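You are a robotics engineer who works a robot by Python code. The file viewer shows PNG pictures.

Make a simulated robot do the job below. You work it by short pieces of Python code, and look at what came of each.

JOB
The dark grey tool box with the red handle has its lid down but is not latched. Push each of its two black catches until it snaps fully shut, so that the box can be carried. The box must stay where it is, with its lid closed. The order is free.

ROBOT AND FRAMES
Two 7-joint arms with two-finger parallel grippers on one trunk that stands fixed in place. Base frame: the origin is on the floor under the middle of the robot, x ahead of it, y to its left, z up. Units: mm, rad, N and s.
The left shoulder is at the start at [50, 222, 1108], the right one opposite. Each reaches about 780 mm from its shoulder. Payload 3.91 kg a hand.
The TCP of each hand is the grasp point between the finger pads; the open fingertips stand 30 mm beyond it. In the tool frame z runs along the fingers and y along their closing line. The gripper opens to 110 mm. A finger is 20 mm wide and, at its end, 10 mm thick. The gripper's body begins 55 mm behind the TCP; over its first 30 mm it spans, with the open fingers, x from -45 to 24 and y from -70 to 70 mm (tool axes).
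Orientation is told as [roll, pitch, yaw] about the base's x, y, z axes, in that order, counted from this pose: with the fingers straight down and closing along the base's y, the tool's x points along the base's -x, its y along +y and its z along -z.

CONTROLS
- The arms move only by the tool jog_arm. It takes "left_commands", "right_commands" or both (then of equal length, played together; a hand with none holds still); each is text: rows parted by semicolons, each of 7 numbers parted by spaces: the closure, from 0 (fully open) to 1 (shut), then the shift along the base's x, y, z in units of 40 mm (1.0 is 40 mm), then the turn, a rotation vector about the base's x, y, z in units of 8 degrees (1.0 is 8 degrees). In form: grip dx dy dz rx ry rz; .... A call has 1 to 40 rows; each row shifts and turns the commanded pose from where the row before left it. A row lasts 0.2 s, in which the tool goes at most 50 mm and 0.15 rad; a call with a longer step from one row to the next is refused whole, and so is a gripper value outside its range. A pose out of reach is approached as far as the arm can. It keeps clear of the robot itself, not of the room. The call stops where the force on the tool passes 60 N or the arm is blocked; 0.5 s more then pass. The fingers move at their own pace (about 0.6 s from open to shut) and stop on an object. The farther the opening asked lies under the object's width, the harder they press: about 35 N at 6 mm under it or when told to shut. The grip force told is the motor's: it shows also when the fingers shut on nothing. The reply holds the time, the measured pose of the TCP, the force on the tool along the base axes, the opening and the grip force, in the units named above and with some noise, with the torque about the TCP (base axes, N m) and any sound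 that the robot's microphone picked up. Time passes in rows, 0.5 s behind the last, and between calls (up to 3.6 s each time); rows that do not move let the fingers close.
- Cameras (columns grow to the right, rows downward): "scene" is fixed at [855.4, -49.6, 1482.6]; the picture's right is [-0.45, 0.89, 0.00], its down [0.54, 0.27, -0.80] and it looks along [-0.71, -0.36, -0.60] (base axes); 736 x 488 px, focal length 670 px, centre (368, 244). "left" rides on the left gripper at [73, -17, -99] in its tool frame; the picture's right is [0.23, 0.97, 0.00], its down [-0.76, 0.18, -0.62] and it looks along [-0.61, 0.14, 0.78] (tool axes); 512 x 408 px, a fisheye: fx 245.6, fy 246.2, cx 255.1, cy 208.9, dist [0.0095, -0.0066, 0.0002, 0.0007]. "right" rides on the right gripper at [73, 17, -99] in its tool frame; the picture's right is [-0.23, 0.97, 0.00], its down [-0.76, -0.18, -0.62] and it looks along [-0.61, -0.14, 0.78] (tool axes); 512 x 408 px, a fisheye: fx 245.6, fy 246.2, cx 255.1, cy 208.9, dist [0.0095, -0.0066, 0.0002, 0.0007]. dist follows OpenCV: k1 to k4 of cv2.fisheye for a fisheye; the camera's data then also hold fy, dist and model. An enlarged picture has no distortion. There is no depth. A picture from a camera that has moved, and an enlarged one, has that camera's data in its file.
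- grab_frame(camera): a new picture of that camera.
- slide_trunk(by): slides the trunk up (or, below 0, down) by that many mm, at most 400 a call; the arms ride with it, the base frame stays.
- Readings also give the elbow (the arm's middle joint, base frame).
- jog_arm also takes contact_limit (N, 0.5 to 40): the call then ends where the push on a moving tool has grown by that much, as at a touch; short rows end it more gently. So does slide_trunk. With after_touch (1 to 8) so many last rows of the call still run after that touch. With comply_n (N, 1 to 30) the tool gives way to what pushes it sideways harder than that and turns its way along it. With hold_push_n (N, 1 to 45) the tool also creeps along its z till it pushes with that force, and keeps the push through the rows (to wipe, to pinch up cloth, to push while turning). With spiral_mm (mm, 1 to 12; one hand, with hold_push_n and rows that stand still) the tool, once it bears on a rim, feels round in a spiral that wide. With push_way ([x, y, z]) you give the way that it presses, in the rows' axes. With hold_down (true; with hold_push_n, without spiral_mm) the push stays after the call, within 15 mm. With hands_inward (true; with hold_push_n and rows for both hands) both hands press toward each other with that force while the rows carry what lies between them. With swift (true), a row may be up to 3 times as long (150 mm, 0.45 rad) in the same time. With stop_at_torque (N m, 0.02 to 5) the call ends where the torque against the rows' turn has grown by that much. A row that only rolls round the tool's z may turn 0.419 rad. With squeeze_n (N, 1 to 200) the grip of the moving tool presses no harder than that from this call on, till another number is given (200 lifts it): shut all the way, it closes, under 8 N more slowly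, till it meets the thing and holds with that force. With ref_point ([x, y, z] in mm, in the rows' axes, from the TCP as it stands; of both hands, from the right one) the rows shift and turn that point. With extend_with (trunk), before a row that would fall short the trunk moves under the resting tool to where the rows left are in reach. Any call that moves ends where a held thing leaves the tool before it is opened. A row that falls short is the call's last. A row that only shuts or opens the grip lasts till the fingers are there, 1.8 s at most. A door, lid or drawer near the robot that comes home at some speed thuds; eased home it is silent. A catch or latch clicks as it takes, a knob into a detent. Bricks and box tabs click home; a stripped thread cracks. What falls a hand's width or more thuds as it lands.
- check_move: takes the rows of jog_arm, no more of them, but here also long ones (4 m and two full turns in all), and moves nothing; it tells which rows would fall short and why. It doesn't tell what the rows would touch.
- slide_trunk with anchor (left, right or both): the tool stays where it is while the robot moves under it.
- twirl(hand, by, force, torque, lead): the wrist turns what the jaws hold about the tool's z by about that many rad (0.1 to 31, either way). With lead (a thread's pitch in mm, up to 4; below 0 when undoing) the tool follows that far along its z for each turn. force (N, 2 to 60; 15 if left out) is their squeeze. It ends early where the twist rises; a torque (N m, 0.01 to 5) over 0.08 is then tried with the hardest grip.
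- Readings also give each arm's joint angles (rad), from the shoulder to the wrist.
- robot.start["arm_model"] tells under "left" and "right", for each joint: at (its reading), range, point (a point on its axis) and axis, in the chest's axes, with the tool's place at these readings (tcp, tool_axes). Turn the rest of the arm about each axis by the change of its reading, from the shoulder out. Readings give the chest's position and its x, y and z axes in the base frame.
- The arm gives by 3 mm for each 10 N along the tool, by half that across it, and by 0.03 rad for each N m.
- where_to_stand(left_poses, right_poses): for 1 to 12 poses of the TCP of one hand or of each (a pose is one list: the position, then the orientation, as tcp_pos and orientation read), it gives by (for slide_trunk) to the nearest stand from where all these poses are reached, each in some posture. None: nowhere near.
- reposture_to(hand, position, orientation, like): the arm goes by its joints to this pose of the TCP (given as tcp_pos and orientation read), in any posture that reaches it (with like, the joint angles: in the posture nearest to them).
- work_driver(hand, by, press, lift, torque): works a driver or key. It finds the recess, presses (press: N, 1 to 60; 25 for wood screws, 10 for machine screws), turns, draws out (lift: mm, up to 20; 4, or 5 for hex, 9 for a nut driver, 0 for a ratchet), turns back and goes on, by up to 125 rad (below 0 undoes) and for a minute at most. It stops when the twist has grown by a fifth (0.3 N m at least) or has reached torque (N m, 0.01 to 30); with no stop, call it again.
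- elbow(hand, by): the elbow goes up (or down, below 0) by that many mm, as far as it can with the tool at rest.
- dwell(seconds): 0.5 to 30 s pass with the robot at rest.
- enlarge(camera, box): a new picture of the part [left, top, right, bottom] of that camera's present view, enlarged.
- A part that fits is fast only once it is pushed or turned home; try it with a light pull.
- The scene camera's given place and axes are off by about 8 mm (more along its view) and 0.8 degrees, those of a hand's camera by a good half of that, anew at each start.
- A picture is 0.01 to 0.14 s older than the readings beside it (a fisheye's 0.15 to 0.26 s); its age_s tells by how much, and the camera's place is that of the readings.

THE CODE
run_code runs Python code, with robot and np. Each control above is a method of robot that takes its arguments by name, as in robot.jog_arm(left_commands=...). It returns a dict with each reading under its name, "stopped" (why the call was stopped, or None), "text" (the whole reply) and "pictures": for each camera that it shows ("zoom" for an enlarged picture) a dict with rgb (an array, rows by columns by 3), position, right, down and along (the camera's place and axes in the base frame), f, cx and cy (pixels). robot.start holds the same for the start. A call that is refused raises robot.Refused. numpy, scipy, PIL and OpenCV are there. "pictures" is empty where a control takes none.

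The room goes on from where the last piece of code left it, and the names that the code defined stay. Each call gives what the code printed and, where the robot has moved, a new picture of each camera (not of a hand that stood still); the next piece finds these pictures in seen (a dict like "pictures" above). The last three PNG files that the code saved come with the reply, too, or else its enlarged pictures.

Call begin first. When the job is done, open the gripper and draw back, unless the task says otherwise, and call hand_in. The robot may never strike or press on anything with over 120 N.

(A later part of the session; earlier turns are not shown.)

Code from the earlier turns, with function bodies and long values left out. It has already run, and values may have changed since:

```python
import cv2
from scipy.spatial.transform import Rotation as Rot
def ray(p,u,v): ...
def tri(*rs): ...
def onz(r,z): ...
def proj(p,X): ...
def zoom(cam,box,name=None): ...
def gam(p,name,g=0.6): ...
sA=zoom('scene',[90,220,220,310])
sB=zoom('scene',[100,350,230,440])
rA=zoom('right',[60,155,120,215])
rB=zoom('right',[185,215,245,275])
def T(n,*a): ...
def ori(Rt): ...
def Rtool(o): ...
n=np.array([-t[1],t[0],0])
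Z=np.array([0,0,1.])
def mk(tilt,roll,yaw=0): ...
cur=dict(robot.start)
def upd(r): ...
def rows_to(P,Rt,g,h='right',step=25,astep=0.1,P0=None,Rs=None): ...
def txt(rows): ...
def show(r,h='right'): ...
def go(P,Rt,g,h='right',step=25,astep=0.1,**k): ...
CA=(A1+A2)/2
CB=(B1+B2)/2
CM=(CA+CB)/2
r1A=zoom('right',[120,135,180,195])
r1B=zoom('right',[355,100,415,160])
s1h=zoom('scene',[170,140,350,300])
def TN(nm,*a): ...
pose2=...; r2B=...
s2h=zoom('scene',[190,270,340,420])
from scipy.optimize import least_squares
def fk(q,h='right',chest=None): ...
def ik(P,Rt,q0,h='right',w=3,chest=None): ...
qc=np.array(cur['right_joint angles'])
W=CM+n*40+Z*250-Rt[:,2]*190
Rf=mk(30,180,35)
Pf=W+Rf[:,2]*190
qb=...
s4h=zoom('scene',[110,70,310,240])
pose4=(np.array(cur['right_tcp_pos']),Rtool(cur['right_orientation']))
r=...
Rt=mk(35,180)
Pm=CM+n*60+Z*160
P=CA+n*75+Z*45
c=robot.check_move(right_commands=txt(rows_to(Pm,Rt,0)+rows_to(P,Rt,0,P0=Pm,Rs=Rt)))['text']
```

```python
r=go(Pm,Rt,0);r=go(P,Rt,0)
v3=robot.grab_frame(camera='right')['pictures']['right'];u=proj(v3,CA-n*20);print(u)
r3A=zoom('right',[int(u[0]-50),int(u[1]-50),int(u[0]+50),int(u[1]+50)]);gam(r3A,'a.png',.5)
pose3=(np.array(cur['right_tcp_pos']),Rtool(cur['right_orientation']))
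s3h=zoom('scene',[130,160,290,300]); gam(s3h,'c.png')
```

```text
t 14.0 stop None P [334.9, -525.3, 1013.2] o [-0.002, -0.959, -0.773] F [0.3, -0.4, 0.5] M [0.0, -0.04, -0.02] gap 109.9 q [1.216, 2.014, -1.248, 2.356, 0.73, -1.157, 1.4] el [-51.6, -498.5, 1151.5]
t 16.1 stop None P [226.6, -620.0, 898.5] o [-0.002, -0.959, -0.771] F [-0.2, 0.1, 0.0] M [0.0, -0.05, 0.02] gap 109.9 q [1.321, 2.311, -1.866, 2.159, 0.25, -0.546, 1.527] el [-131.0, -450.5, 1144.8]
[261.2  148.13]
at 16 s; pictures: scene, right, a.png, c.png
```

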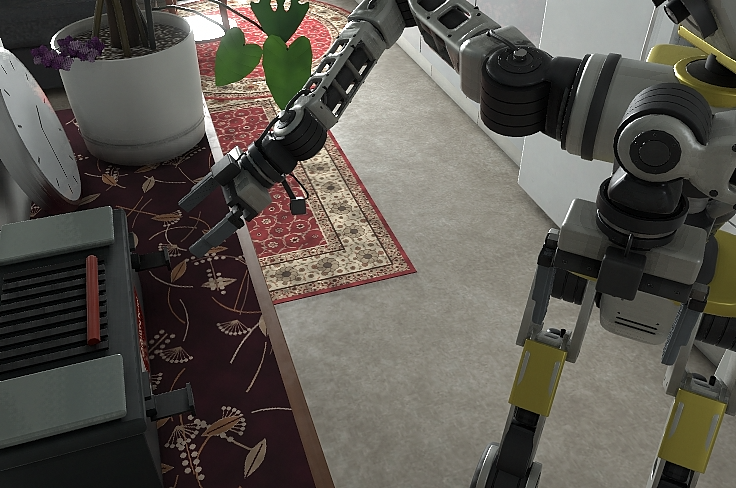

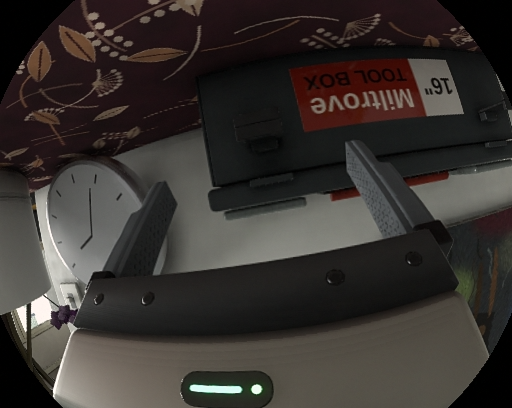

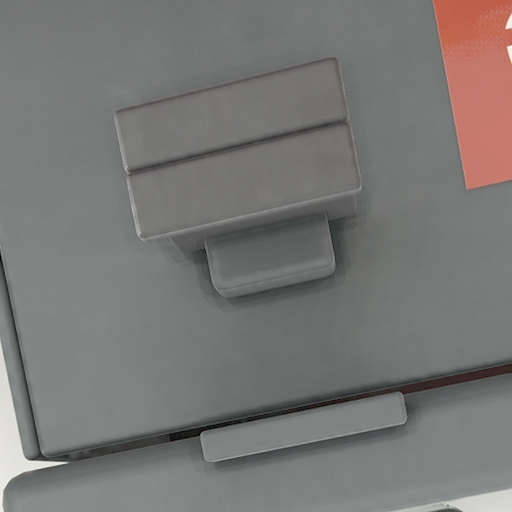

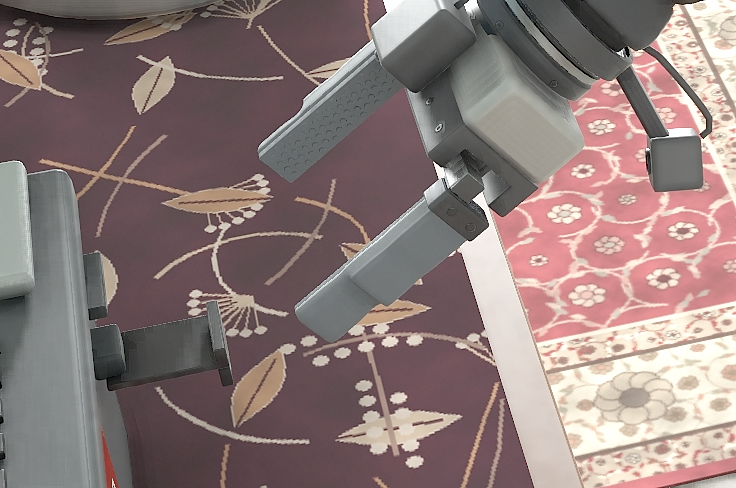

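```python
pose0=(np.array(robot.start['right_tcp_pos']),Rtool(robot.start['right_orientation']))
pose1=(np.array([314.0,-506.1,961.8]),Rtool([-0.002,-0.518,-0.77]))
def corr(p,x,pose=None):
    q=dict(p)
    if pose is None: dR=Rot.from_rotvec(x[3:6]).as_matrix();dp=x[0:3]
    else: dR=Rot.from_rotvec(pose[1]@x[9:12]).as_matrix();dp=pose[1]@x[6:9]
    q['position']=p['position']+dp
    for k in('right','down','along'): q[k]=dR@p[k]
    return q
obs={
'At-':[(sA,None,430,143),(rA,pose0,222,217),(r1A,pose1,106,274),(r3A,pose3,139,237)],
'At+':[(sA,None,443,218),(rA,pose0,347,268),(r1A,pose1,309,240),(r3A,pose3,360,188)],
'Ab+':[(sA,None,456,271),(rA,pose0,378,237),(r1A,pose1,313,131),(r3A,pose3,338,58)],
'Ab-':[(rA,pose0,261,185),(r1A,pose1,117,174),(r3A,pose3,116,111)],
'Aroot+':[(sA,None,261,266),(rA,pose0,342,357),(r1A,pose1,462,347),(r3A,pose3,355,215)],
'Aledge-':[(sA,None,248,68),(rA,pose0,130,375),(r3A,pose3,206,461)],
'Aledge+':[(sA,None,260,148),(rA,pose0,272,424),(r3A,pose3,407,423)],
'Ablk+':[(sA,None,287,232),(rA,pose0,309,350),(r3A,pose3,334,268)],
'Bt-':[(sB,None,501,180),(rB,pose0,249,187),(r1B,pose1,162,204),(r2B,pose2,151,239)],
'Bt+':[(sB,None,522,298),(rB,pose0,378,238),(r1B,pose1,383,152),(r2B,pose2,364,190)],
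'Bb+':[(sB,None,537,356),(rB,pose0,386,180),(r1B,pose1,340,69),(r2B,pose2,340,66)],
'Bb-':[(rB,pose0,263,130),(r1B,pose1,131,114),(r2B,pose2,128,118)],
'Broot-':[(rB,pose0,178,279),(r1B,pose1,80,348),(r2B,pose2,189,254)],
'Bledge-':[(sB,None,275,114),(rB,pose0,147,396),(r2B,pose2,215,457)],
'Bledge+':[(sB,None,293,250),(r1B,pose1,360,462),(r2B,pose2,409,418)],
'Bblk-':[(sB,None,308,243),(rB,pose0,200,304),(r1B,pose1,129,360),(r2B,pose2,224,287)],
'leaf':[(sA,None,459,340),(rA,pose0,301,55)],
'arc1':[(sA,None,338,279),(rA,pose0,167,73)],
'arc2':[(sA,None,573,362),(rA,pose0,378,17)],
}
fing=[(s1h,pose1,[(191,264),(236,277),(239,432),(286,444)]),(s2h,pose2,[(187,187),(223,211),(247,430),(285,451)]),(s3h,pose3,[(259,157),(291,181),(299,322),(333,342)]),(s4h,pose4,[(135,290),(179,324),(374,405),(416,434)])]
FL=np.array([[-9.5,-55,30],[9.5,-55,30],[-9.5,63,30],[9.5,63,30]])
names=list(obs)
X0=np.array([tri(*[ray(p,u,v) for p,_,u,v in obs[k]])[0] for k in names])
def err(p,u,v,X):
    o,d=ray(p,u,v);w=X-o;return w-d*(w@d)
def res(x):
    out=[x[0:3]/8,x[3:6]/0.014,x[6:9]/4,x[9:12]/0.008];X=x[12:].reshape(-1,3)
    for k,Xk in zip(names,X):
        for p,ps,u,v in obs[k]: out.append(err(corr(p,x,ps),u,v,Xk)/1.2)
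    for p,ps,uv in fing:
        for l,(u,v) in zip(FL,uv): out.append(err(corr(p,x),u,v,ps[0]+ps[1]@l)/1.5)
    return np.concatenate(out)
s=least_squares(res,np.r_[np.zeros(12),X0.ravel()],x_scale=np.r_[[1]*3,[.002]*3,[1]*3,[.002]*3,np.ones(X0.size)])
xc=s.x[:12];print(xc[:3],np.degrees(xc[3:6]),xc[6:9],np.degrees(xc[9:12]),np.sqrt(np.mean(s.fun**2)),np.abs(s.fun).max())
PT=dict(zip(names,s.x[12:].reshape(-1,3)))
CA=(PT['At-']+PT['At+'])/2;CB=(PT['Bt-']+PT['Bt+'])/2
t=CB-CA;t[2]=0;t/=np.linalg.norm(t);n=np.array([-t[1],t[0],0]);print(t,n,CA,CB)
for k in names: X=PT[k];print(k,X,np.array([(X-CA)@t,(X-CA)@n,X[2]]))
```

```text
[-16.76   6.91  -5.08] [ 0.02 -1.22 -0.61] [ 3.84 -6.79  0.13] [-0.47  0.46  0.13] 0.5810993041543259 2.2007545367933212
[0.71 0.71 0.  ] [-0.71  0.71  0.  ] [ 270.45 -663.75  844.64] [ 471.34 -463.3   845.42]
At- [ 257.69 -676.54  844.24] [-18.07  -0.04 844.24]
At+ [ 283.21 -650.96  845.04] [ 18.07   0.04 845.04]
Ab+ [ 282.85 -651.09  824.76] [ 17.72   0.2  824.76]
Ab- [ 257.55 -676.98  823.82] [-18.47  -0.25 823.82]
Aroot+ [ 317.23 -685.06  838.39] [ 18.06 -48.12 838.39]
Aledge- [ 286.72 -706.77  880.52] [-18.87 -41.95 880.52]
Aledge+ [ 313.88 -677.66  881.36] [ 20.91 -40.52 881.36]
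Ablk+ [ 308.14 -683.13  847.62] [ 12.99 -40.34 847.62]
Bt- [ 458.96 -476.17  845.26] [265.93  -0.36 845.26]
Bt+ [ 483.73 -450.43  845.58] [301.65   0.36 845.58]
Bb+ [ 483.68 -450.22  825.44] [301.76   0.55 825.44]
Bb- [ 459.67 -475.76  824.4 ] [266.72  -0.57 824.4 ]
Broot- [ 494.5  -510.03  837.29] [267.17 -49.44 837.29]
Bledge- [ 487.05 -506.68  880.9 ] [264.27 -41.8  880.9 ]
Bledge+ [ 514.8  -478.08  881.46] [304.12 -41.16 881.46]
Bblk- [ 493.35 -501.27  847.65] [272.55 -42.42 847.65]
leaf [ 239.94 -703.76  744.82] [-49.86  -6.77 744.82]
arc1 [ 234.11 -755.8   745.87] [-90.75 -39.49 745.87]
arc2 [ 233.84 -665.4   745.93] [-27.09  24.69 745.93]
at 16 s; pictures: none, as the robot has not moved
```

```python
al=30;Rw=mk(al,180)
C0={'A':np.array([CA[0],CA[1],0]),'B':np.array([CB[0],CB[1],0])}
def tcp_for(c,en,ez,Rt=None,et=0):
    Rt=Rw if Rt is None else Rt
    return C0[c]+n*en+Z*ez+t*et-Rt@np.array([-10,0,30.])
def Enow(c):
    E=np.array(cur['right_tcp_pos'])+Rtool(cur['right_orientation'])@np.array([-10,0,30.]);d=E-C0[c];return np.array([d@t,d@n,d[2]])
def Floc():
    F=np.array(cur['right_contact_force']);return np.array([F@t,F@n,F[2]])
print(Enow('A'))
r=upd(robot.jog_arm(right_commands='1 0 0 0 0 0 0'))
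P=tcp_for('A',25,815)
c=robot.check_move(right_commands=txt(rows_to(P,Rw,1)))['text'];print(c)
if 'fall short' not in c:
    r=go(P,Rw,1,step=12,contact_limit=8);print(Enow('A'))
    gam(zoom('right',[180,110,330,260]),'a.png',.5);gam(zoom('scene',[110,220,260,320]),'b.png')
```

```text
[  0.27  31.65 889.46]
every row is in reach
t 20.6 stop None P [230.8, -624.2, 821.0] o [-0.007, -1.05, -0.783] F [0.7, -0.3, 0.3] M [0.0, 0.0, 0.0] gap 0.0 q [1.756, 2.3, -2.323, 2.011, -0.185, -0.571, 1.663] el [-131.6, -454.6, 1057.5]
[ -0.24  25.01 814.75]
at 21 s; pictures: scene, right, a.png, b.png
```

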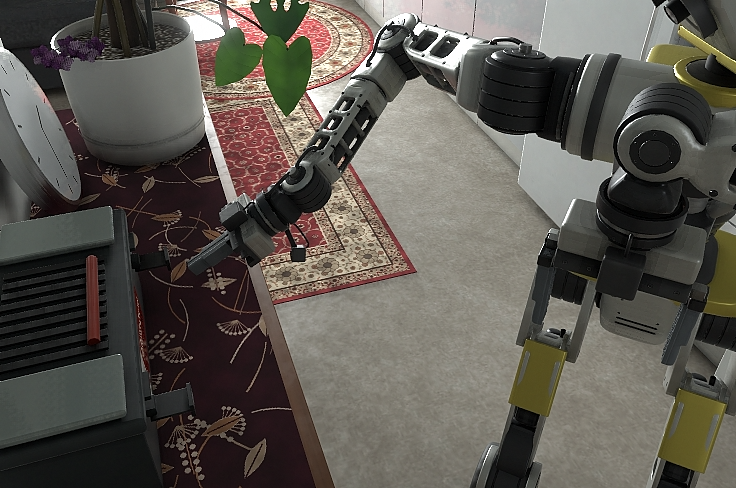

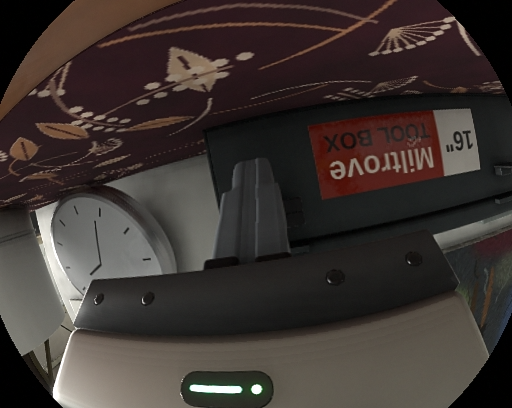

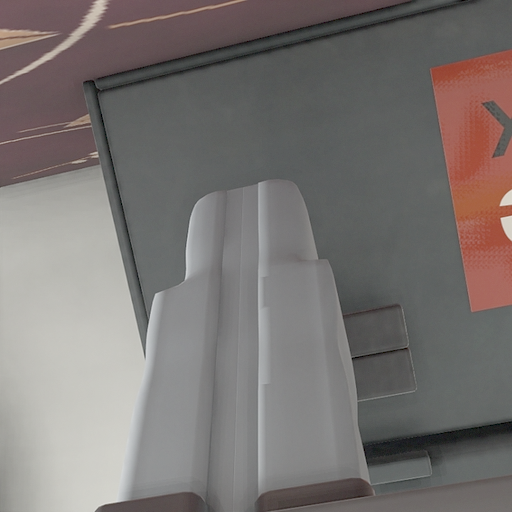

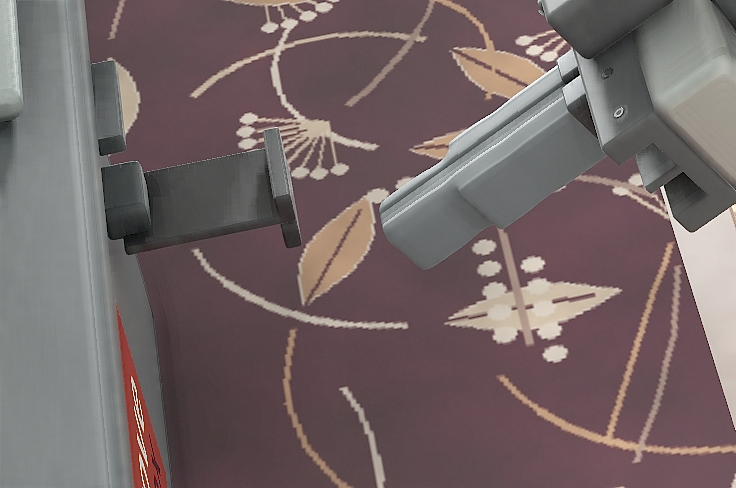

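```python
def path(c,pts,Rt=None,step=6,g=1,**k):
    Rt=Rw if Rt is None else Rt
    rows=[];P0=np.array(cur['right_tcp_pos']);Rs=Rtool(cur['right_orientation'])
    for en,ez in pts:
        P=tcp_for(c,en,ez,Rt);rows+=rows_to(P,Rt,g,step=step,P0=P0,Rs=Rs);P0=P;Rs=Rt
    r=upd(robot.jog_arm(right_commands=txt(rows),**k));show(r);print('  E',Enow(c),'F(t,n,z)',Floc());return r
def arc(p0,p1,dp=8):
    return [(-45+47.9*np.cos(a)-10.4,841+47.9*np.sin(a)-6) for a in np.radians(np.linspace(p0,p1,int(abs(p1-p0)/dp)+2))]
r=path('A',[(10,812),(-10,812)],contact_limit=4)
gam(zoom('scene',[110,220,230,300]),'a.png')
if not r['stopped']:
    r=path('A',arc(-20,15),contact_limit=6);print(r['text'])
    gam(zoom('scene',[110,220,230,300]),'b.png')
```

```text
t 22.3 stop None P [257.0, -647.2, 820.4] o [0.008, -1.045, -0.791] F [0.3, 0.3, -0.1] M [0.0, 0.04, 0.06] gap 0.0 q [1.787, 2.196, -2.327, 1.897, -0.129, -0.536, 1.674] el [-106.1, -472.5, 1059.1]
  E [  2.27  -9.75 813.99] F(t,n,z) [ 0.42  0.   -0.1 ]
t 24.2 stop None P [253.0, -648.4, 852.4] o [0.008, -1.043, -0.788] F [-0.7, -0.3, 0.2] M [0.01, 0.03, 0.02] gap 0.0 q [1.644, 2.208, -2.161, 1.963, -0.009, -0.539, 1.618] el [-112.5, -471.2, 1085.5]
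  E [ -1.32  -7.76 845.93] F(t,n,z) [-0.71  0.28  0.2 ]
time_s: 24.2
left_tcp_pos: [338.1, -42.7, 1040.6]
left_orientation: [0.0, -0.001, 0.002]
left_contact_force: [-0.4, -0.6, -0.5]
left_moment: [0.0, 0.03, 0.02]
left_finger_gap: 109.7
left_grip_force: 0.0
left_joint angles: [1.885, 0.14, -1.473, 1.723, -1.241, 1.658, -1.527]
left_elbow: [332.5, 245.2, 1198.3]
right_tcp_pos: [253.0, -648.4, 852.4]
right_orientation: [0.008, -1.043, -0.788]
right_contact_force: [-0.7, -0.3, 0.2]
right_moment: [0.01, 0.03, 0.02]
right_finger_gap: 0.0
right_grip_force: 24.7
right_joint angles: [1.644, 2.208, -2.161, 1.963, -0.009, -0.539, 1.618]
right_elbow: [-112.5, -471.2, 1085.5]
right joints allow a turn about the tool's z of: [2.443, -6.283]
trunk travel left (down, up): [-350.0, 132.0]
chest position: [-0.3, 0.7, 1105.4]
chest axes: [[1.0, 0.0, 0.0], [0.0, 1.0, 0.0], [0.0, 0.0, 1.0]]
at 24 s; pictures: scene, right, a.png, b.png
```

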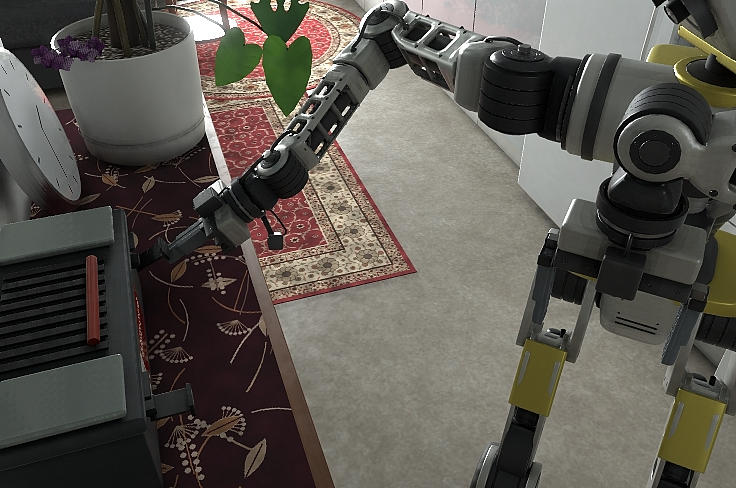

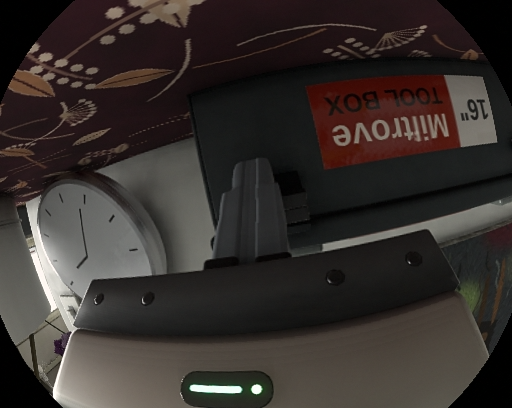

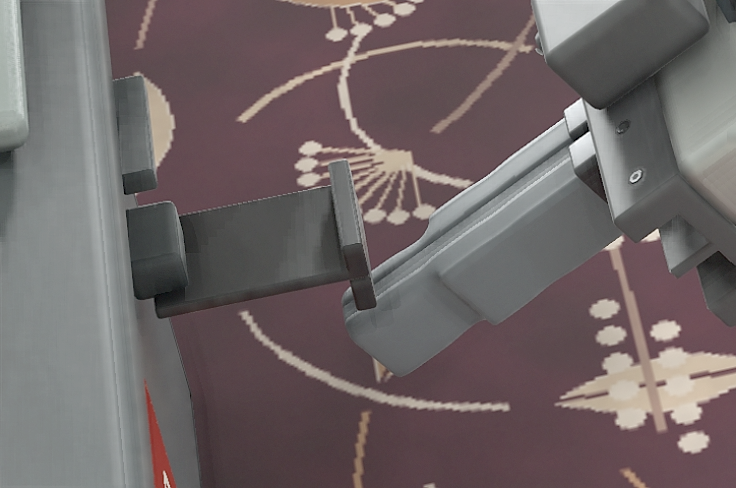

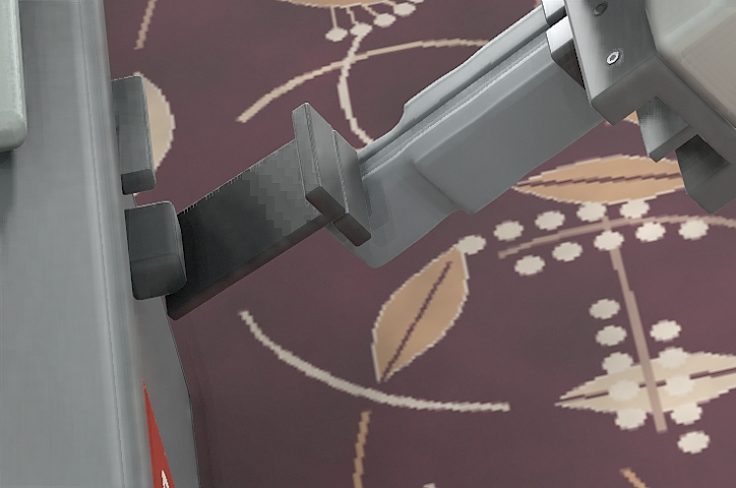

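```python
r=path('A',arc(23,50),contact_limit=4)
gam(zoom('scene',[100,210,220,290]),'b.png');gam(zoom('right',[200,120,350,270]),'a.png',.5)
```

```text
t 26.1 stop None P [267.4, -659.0, 878.9] o [-0.011, -1.049, -0.78] F [0.3, -0.3, 0.6] M [-0.01, 0.0, -0.04] gap 0.0 q [1.56, 2.161, -2.035, 1.955, 0.108, -0.56, 1.569] el [-98.9, -479.2, 1096.0]
  E [  1.07 -25.47 872.62] F(t,n,z) [ 0.   -0.42  0.6 ]
at 26 s; pictures: scene, right, b.png, a.png
```

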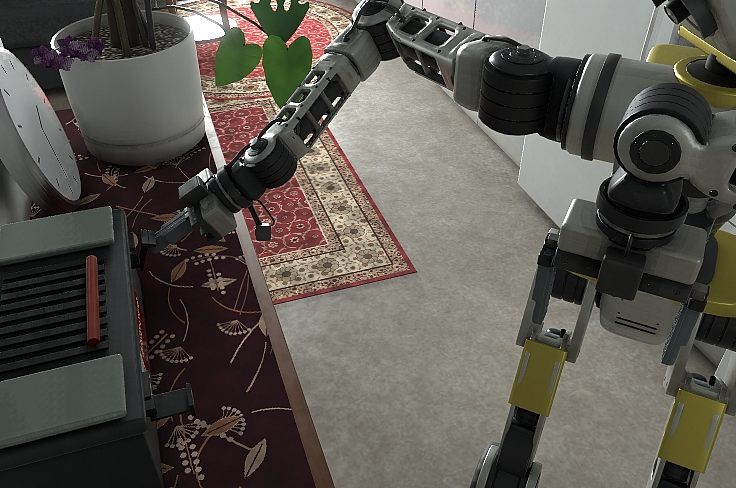

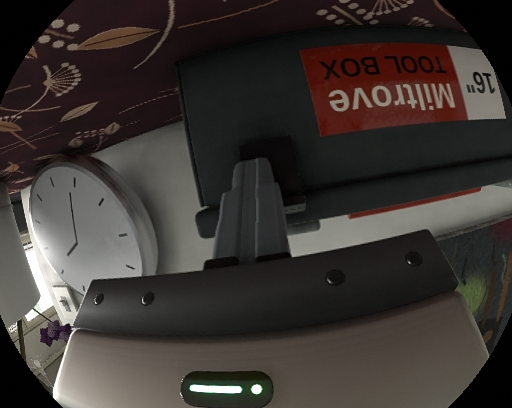

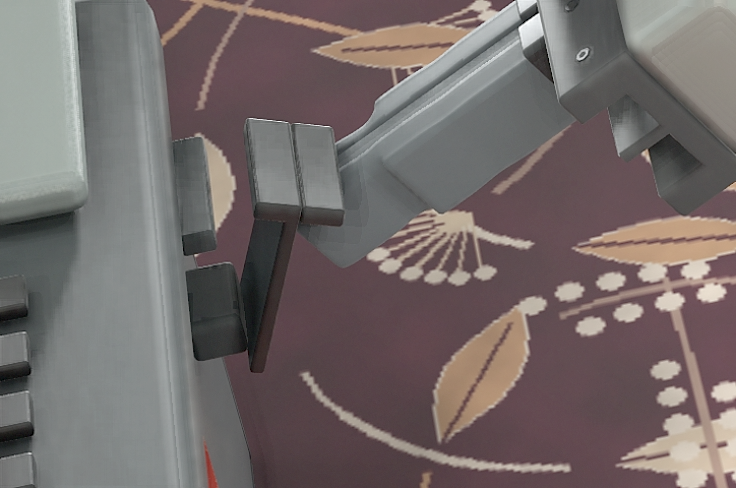

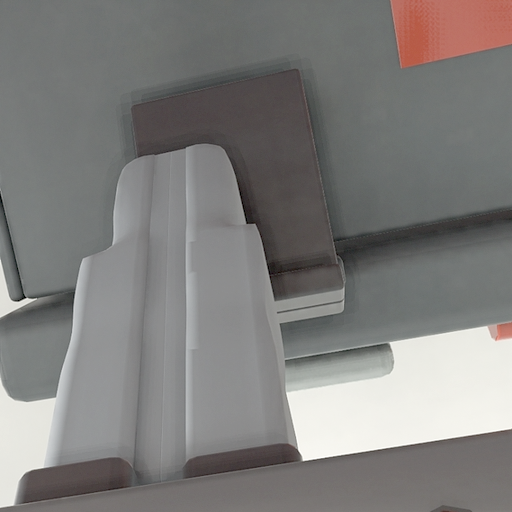

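```python
def push(dn,dz=0,dt=0,N=None,**k):
    d=(n*dn+Z*dz+t*dt);N=N or max(1,int(np.ceil(np.linalg.norm(d)/1.5)))
    rows=[[1,*(d/N/40),0,0,0]]*N+([[1,0,0,0,0,0,0]]*3 if 'contact_limit' not in k else [])
    r=upd(robot.jog_arm(right_commands=txt(rows),**k))
    ex=[l for l in r['text'].split('\n') if not l.startswith(('left_','right_','time_s','trunk','chest','right joints'))]
    print('stop',r['stopped'],'E',Enow(cc),'F',Floc(),ex);return r
cc='A'
for i in range(4):
    r=push(-2.5,0.3,0.5)
    if Floc()[1]>6: break
gam(zoom('scene',[100,210,220,290]),'b.png')
```

```text
stop None E [  0.62 -28.17 873.38] F [ 0.   -0.14  0.4 ] []
stop None E [  0.8  -30.51 872.91] F [-0.21  1.06 -0.5 ] []
stop None E [  2.71 -32.84 873.21] F [-0.    0.57 -0.5 ] ['heard: click']
stop None E [  2.84 -34.73 872.72] F [1.06 0.78 0.1 ] []
at 31 s; pictures: scene, right, b.png
```

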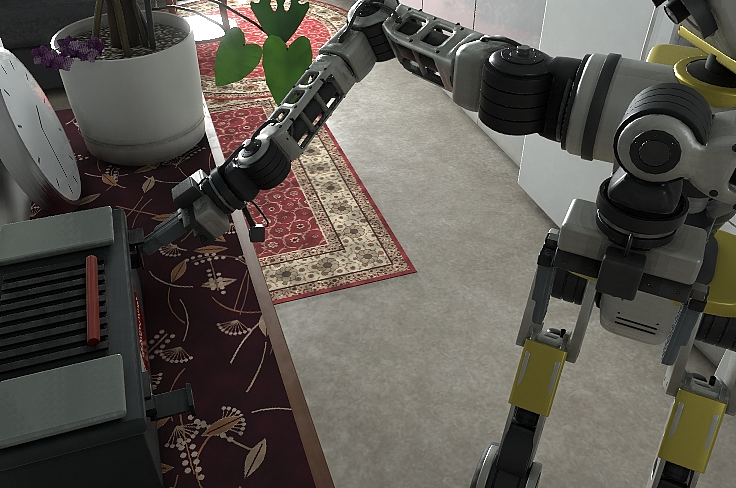

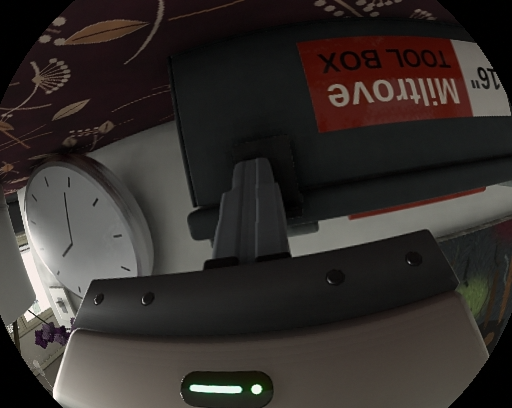

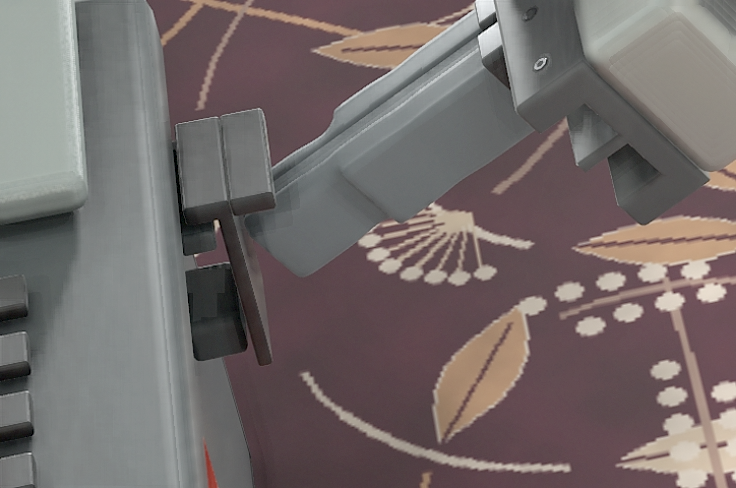

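```python
for i in range(7):
    r=push(-1.2)
    if Floc()[1]>6: break
gam(zoom('scene',[100,210,220,290]),'a.png')
r=push(22,-6,N=6)
gam(zoom('scene',[100,210,220,290]),'b.png')
```

```text
stop None E [  2.84 -34.73 872.72] F [0.63 3.04 0.  ] []
stop None E [  1.36 -35.09 874.52] F [-0.5   3.61 -0.8 ] []
stop None E [  1.44 -36.36 873.82] F [-1.42  4.38  0.4 ] []
stop None E [  1.03 -37.43 874.38] F [-0.64  2.76  1.7 ] []
stop None E [  0.99 -38.06 874.32] F [-0.78  4.03  1.9 ] []
stop None E [  1.7  -41.46 873.15] F [-0.5   3.75  1.9 ] []
stop None E [  1.34 -42.02 873.55] F [-0.5   3.75 -0.3 ] []
stop None E [  3.02 -20.32 867.08] F [-0.92  0.07  0.3 ] []
at 39 s; pictures: scene, right, a.png, b.png
```

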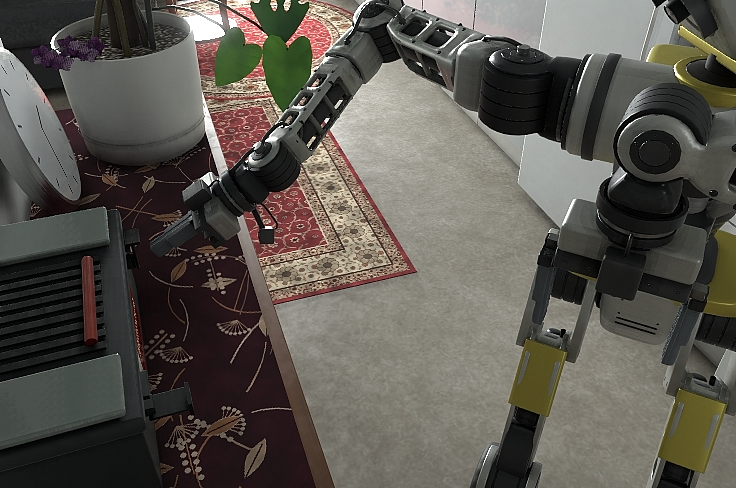

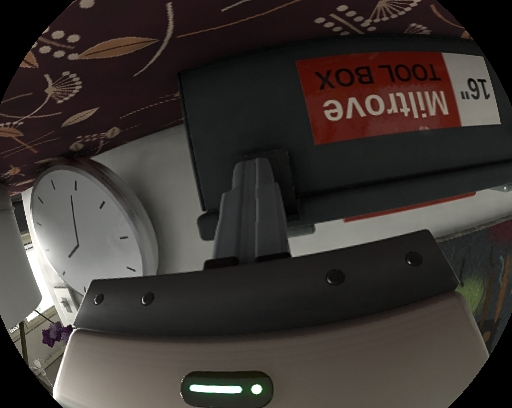

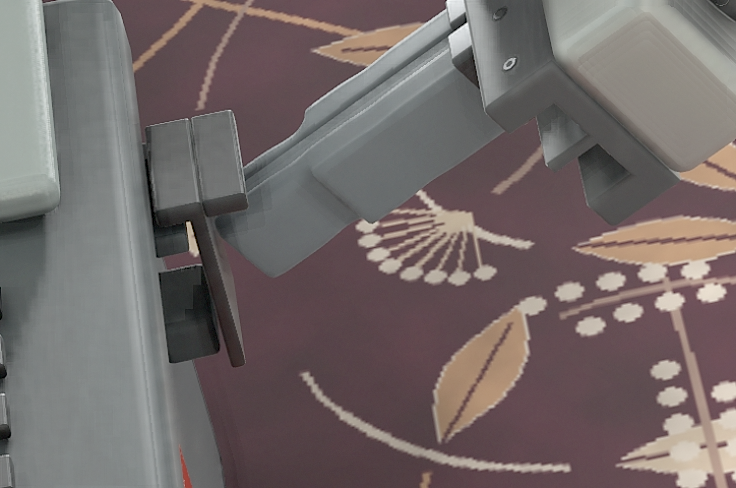

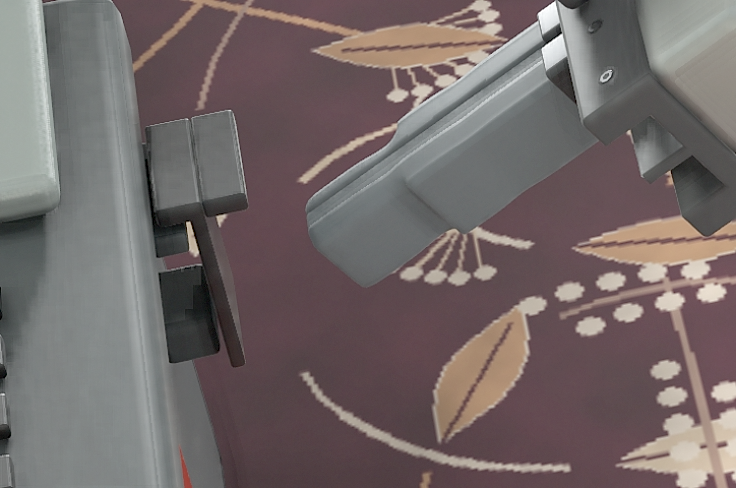

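```python
sB2=zoom('scene',[100,350,230,440],'a.png');sA2=zoom('scene',[90,220,220,310],'b.png')
def track(p0,p1,u,v,w=18,sr=50):
    a=cv2.cvtColor(p0['rgb'],cv2.COLOR_RGB2GRAY);b=cv2.cvtColor(p1['rgb'],cv2.COLOR_RGB2GRAY)
    tp=a[v-w:v+w,u-w:u+w];x0=max(0,u-w-sr);y0=max(0,v-w-sr)
    m=cv2.matchTemplate(b[y0:v+w+sr,x0:u+w+sr],tp,cv2.TM_CCOEFF_NORMED);_,mx,_,l=cv2.minMaxLoc(m)
    return l[0]+x0+w,l[1]+y0+w,mx
def shift(p0,p1,u,v,z):
    u1,v1,mx=track(p0,p1,u,v);d=onz(ray(corr(p1,xc),u1,v1),z)-onz(ray(corr(p0,xc),u,v),z);print((u,v),(u1,v1),round(mx,2),'dt,dn',round(d@t,1),round(d@n,1));return d
dB=shift(sB,sB2,522,305,845);shift(sB,sB2,495,185,845);shift(sB,sB2,150,350,910);shift(sA,sA2,140,120,910);shift(sA,sA2,35,200,930)
```

```text
(522, 305) (514, 299) 0.88 dt,dn -2.2 -1.4
(495, 185) (485, 180) 0.91 dt,dn -2.2 -1.9
(150, 350) (146, 346) 0.98 dt,dn -1.2 -0.7
(140, 120) (114, 123) 0.97 dt,dn -0.9 -6.3
(35, 200) (18, 205) 0.65 dt,dn 0.6 -3.9
at 39 s; pictures: a.png, b.png
```

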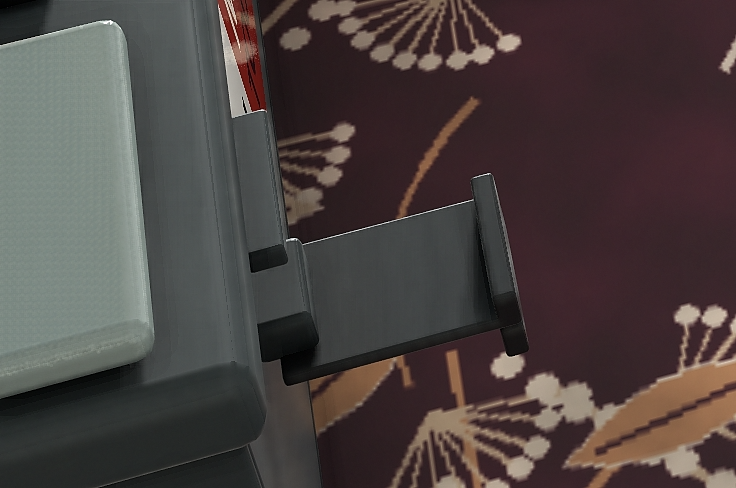

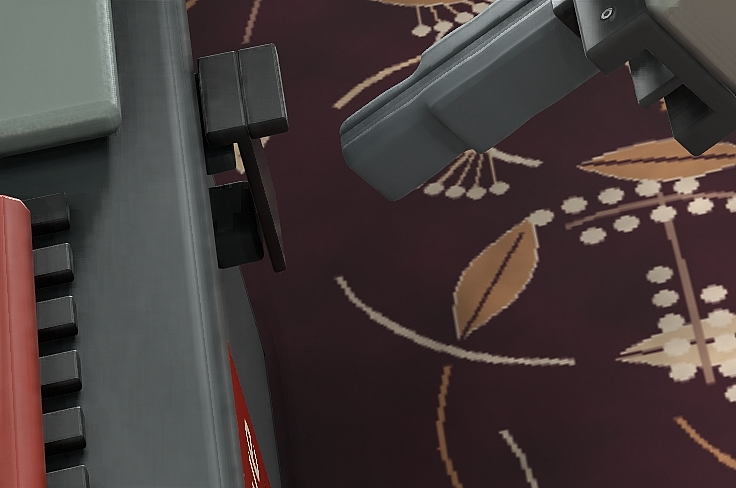

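```python
C0['B']=C0['B']+t*(-2.0+1.5)+n*(-1.6);cc='B'
W1=tcp_for('A',35,875);W2=tcp_for('B',35,875);W3=tcp_for('B',25,815)
rows=rows_to(W1,Rw,1,step=15)+rows_to(W2,Rw,1,P0=W1,Rs=Rw,step=20)+rows_to(W3,Rw,1,P0=W2,Rs=Rw,step=10)
c=robot.check_move(right_commands=txt(rows))['text'];print(c)
if 'fall short' not in c:
    r=upd(robot.jog_arm(right_commands=txt(rows)));show(r);print(Enow('B'))
    gam(zoom('right',[180,110,330,260]),'a.png',.5);gam(zoom('scene',[110,340,290,460]),'b.png')
```

```text
every row is in reach
t 44.4 stop None P [431.6, -425.0, 821.2] o [-0.001, -1.047, -0.786] F [0.1, 1.1, -1.5] M [-0.01, 0.0, -0.02] gap 0.0 q [1.508, 1.208, -2.208, 2.061, 0.145, -1.433, 2.175] el [170.5, -495.2, 1086.0]
[ -0.59  25.81 814.85]
at 44 s; pictures: scene, right, a.png, b.png
```

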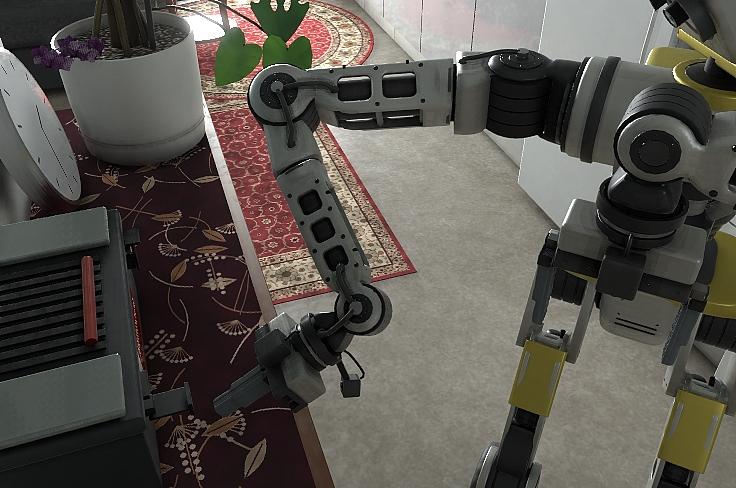

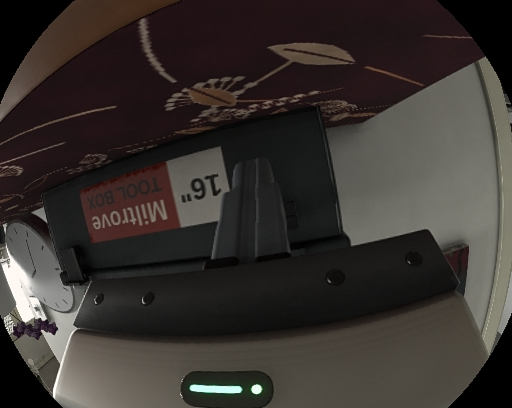

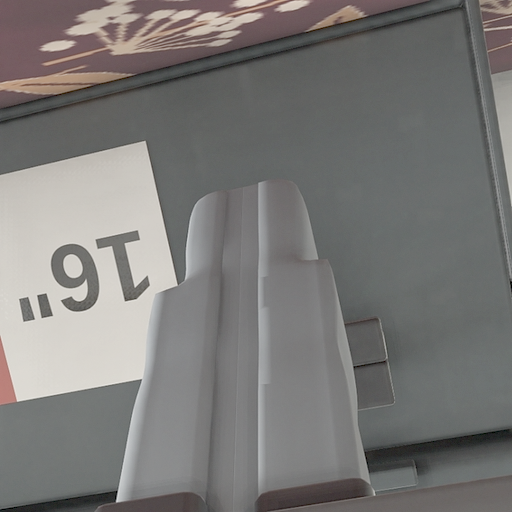

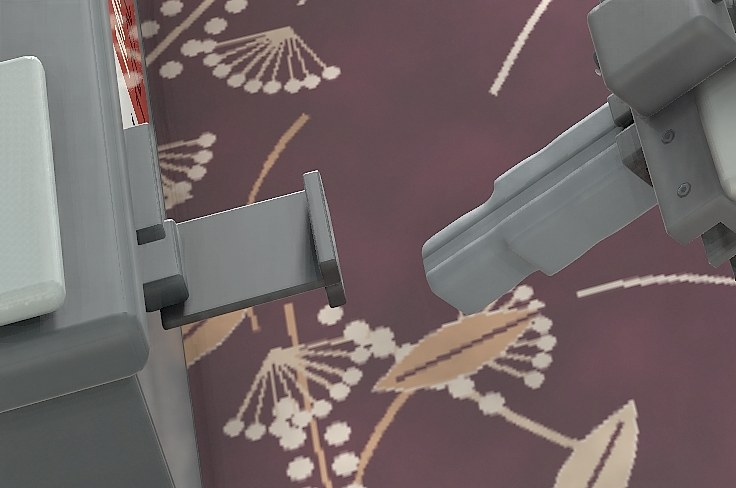

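```python
r=path('B',[(10,812),(-10,812)],contact_limit=3)
if not r['stopped']:
    r=path('B',arc(-20,15),contact_limit=3)
    gam(zoom('scene',[100,345,230,435]),'a.png')
if not r['stopped']:
    r=path('B',arc(23,48),contact_limit=3)
    gam(zoom('scene',[100,345,230,435]),'b.png')
```

```text
t 46.3 stop None P [457.3, -449.7, 815.8] o [-0.003, -1.047, -0.786] F [0.7, -0.6, 0.2] M [-0.02, 0.01, -0.02] gap 0.0 q [1.531, 1.211, -2.192, 1.951, 0.175, -1.323, 2.122] el [170.5, -495.3, 1078.9]
  E [  0.09  -9.83 809.45] F(t,n,z) [ 0.07 -0.92  0.2 ]
t 48.4 stop stopped in row 7 (right hand): the force on the tool changed by as much as was asked; the commanded pose now lies on the row's line, as far along as the tool got P [455.0, -448.5, 849.0] o [-0.001, -1.047, -0.786] F [-0.1, 0.4, 0.0] M [0.0, -0.02, 0.0] gap 0.0 q [1.478, 1.278, -2.037, 2.009, 0.197, -1.354, 2.009] el [151.8, -501.9, 1081.5]
  E [ -0.63  -7.36 842.65] F(t,n,z) [0.21 0.35 0.  ]
at 48 s; pictures: scene, right, a.png
```

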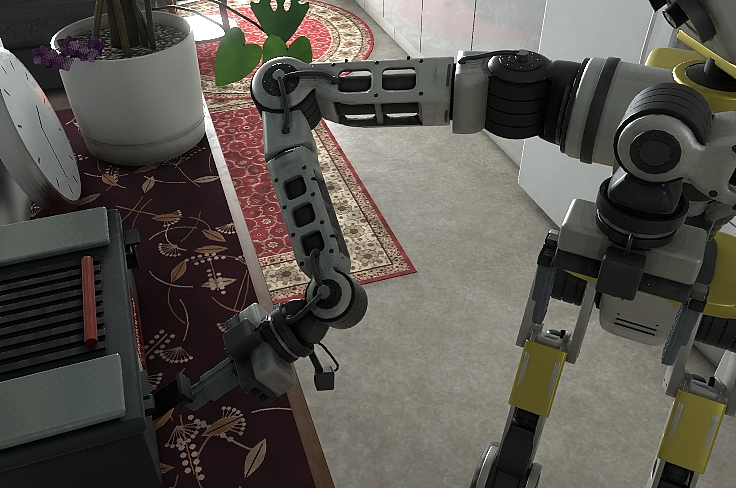

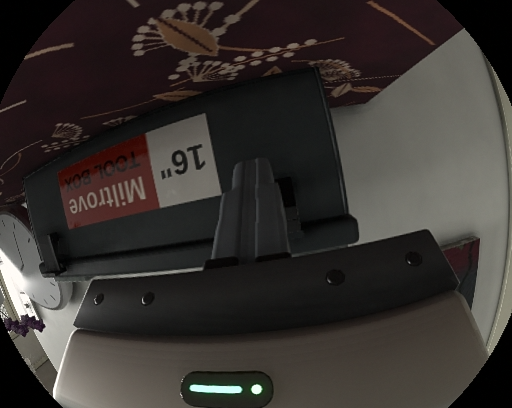

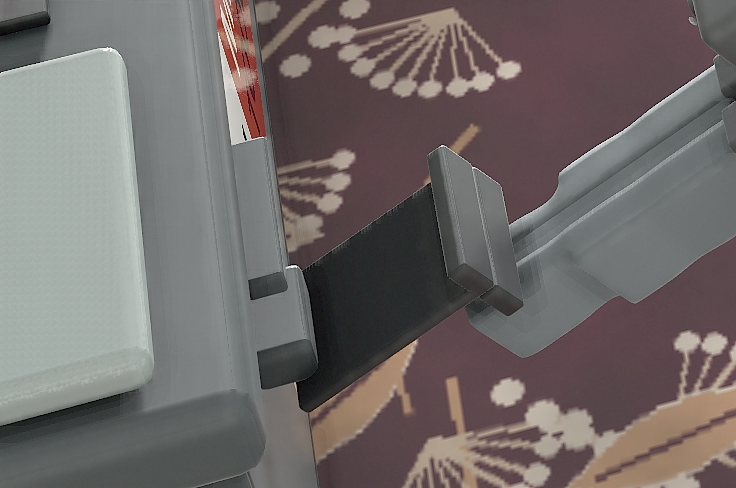

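```python
r=path('B',arc(15,49),contact_limit=4)
gam(zoom('scene',[100,345,230,435]),'b.png')
```

```text
t 50.1 stop None P [467.5, -460.4, 877.3] o [-0.001, -1.047, -0.786] F [-0.7, 0.9, 0.7] M [-0.03, 0.02, 0.03] gap 0.0 q [1.534, 1.312, -1.988, 1.998, 0.265, -1.328, 1.902] el [141.5, -503.4, 1089.6]
  E [ -0.19 -24.61 870.95] F(t,n,z) [0.14 1.13 0.7 ]
at 50 s; pictures: scene, right, b.png
```

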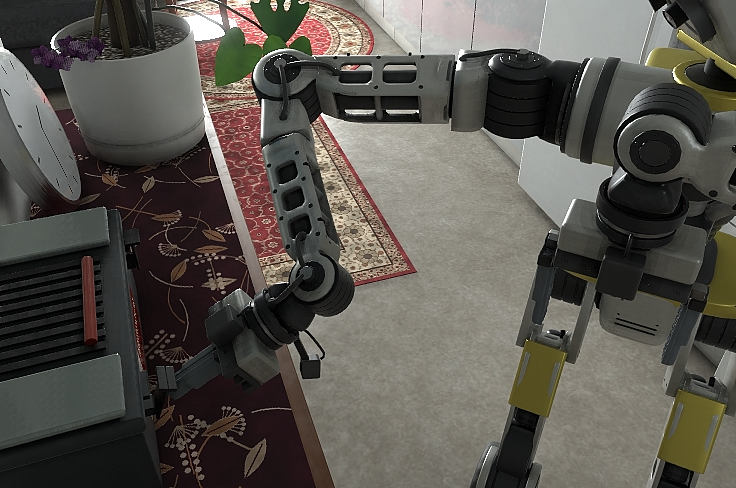

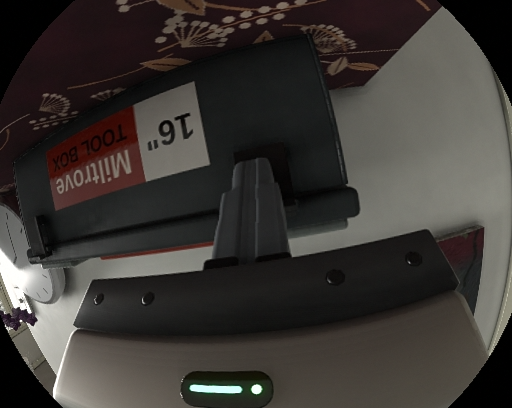

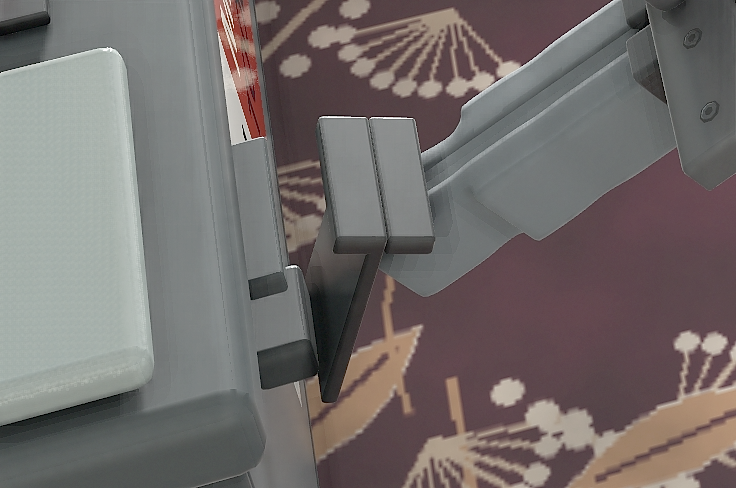

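```python
for i in range(7):
    r=push(-2.0 if i<3 else -1.5,0.4)
    if 'click' in r['text'] or Floc()[1]>3: break
gam(zoom('scene',[100,345,230,435]),'b.png')
```

```text
stop None E [ -0.11 -27.79 871.15] F [-0.14  0.28 -0.4 ] []
stop None E [ -0.32 -28.01 871.05] F [-0.35 -0.21  0.  ] []
stop None E [  0.32 -30.34 870.65] F [ 0.57  0.28 -0.1 ] ['heard: click']
at 53 s; pictures: scene, right, b.png
```

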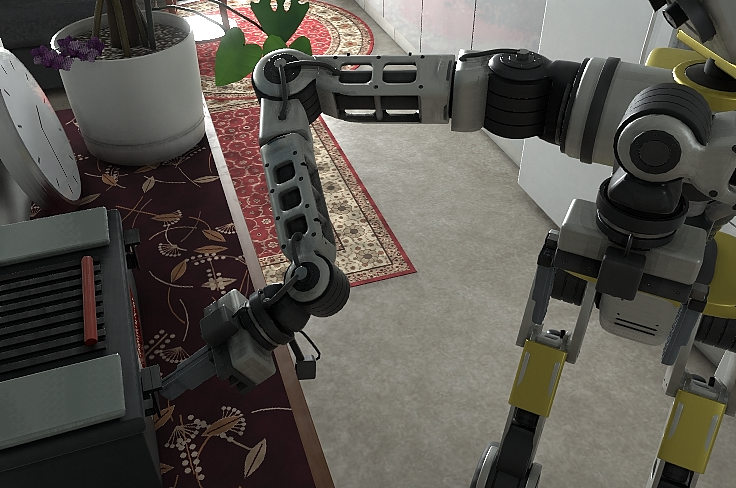

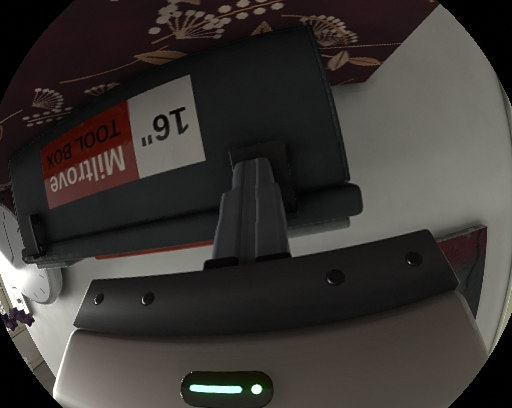

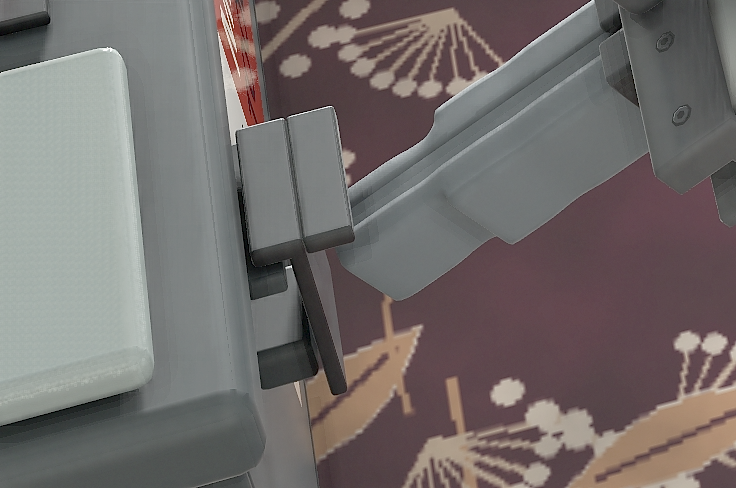

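```python
for i in range(6):
    r=push(-1.5 if i<2 else -0.8,0.2)
    if Floc()[1]>1.7: break
r=push(30,-8,N=6)
zB=zoom('scene',[120,355,190,425]);gam(zB,'a.png')
zA=zoom('scene',[105,218,165,278]);gam(zA,'b.png')
```

```text
stop None E [  0.39 -31.4  870.75] F [ 0.28  0.28 -0.7 ] []
stop None E [  0.74 -32.6  870.95] F [-0.28  0.71 -0.4 ] []
stop None E [ -0.03 -33.8  872.95] F [ 0.42  0.   -0.3 ] []
stop None E [ -0.03 -33.94 872.95] F [-0.99  2.26  0.2 ] []
stop None E [  1.49  -5.94 863.75] F [-0.5   0.64 -0.3 ] []
at 59 s; pictures: scene, right, a.png, b.png
```

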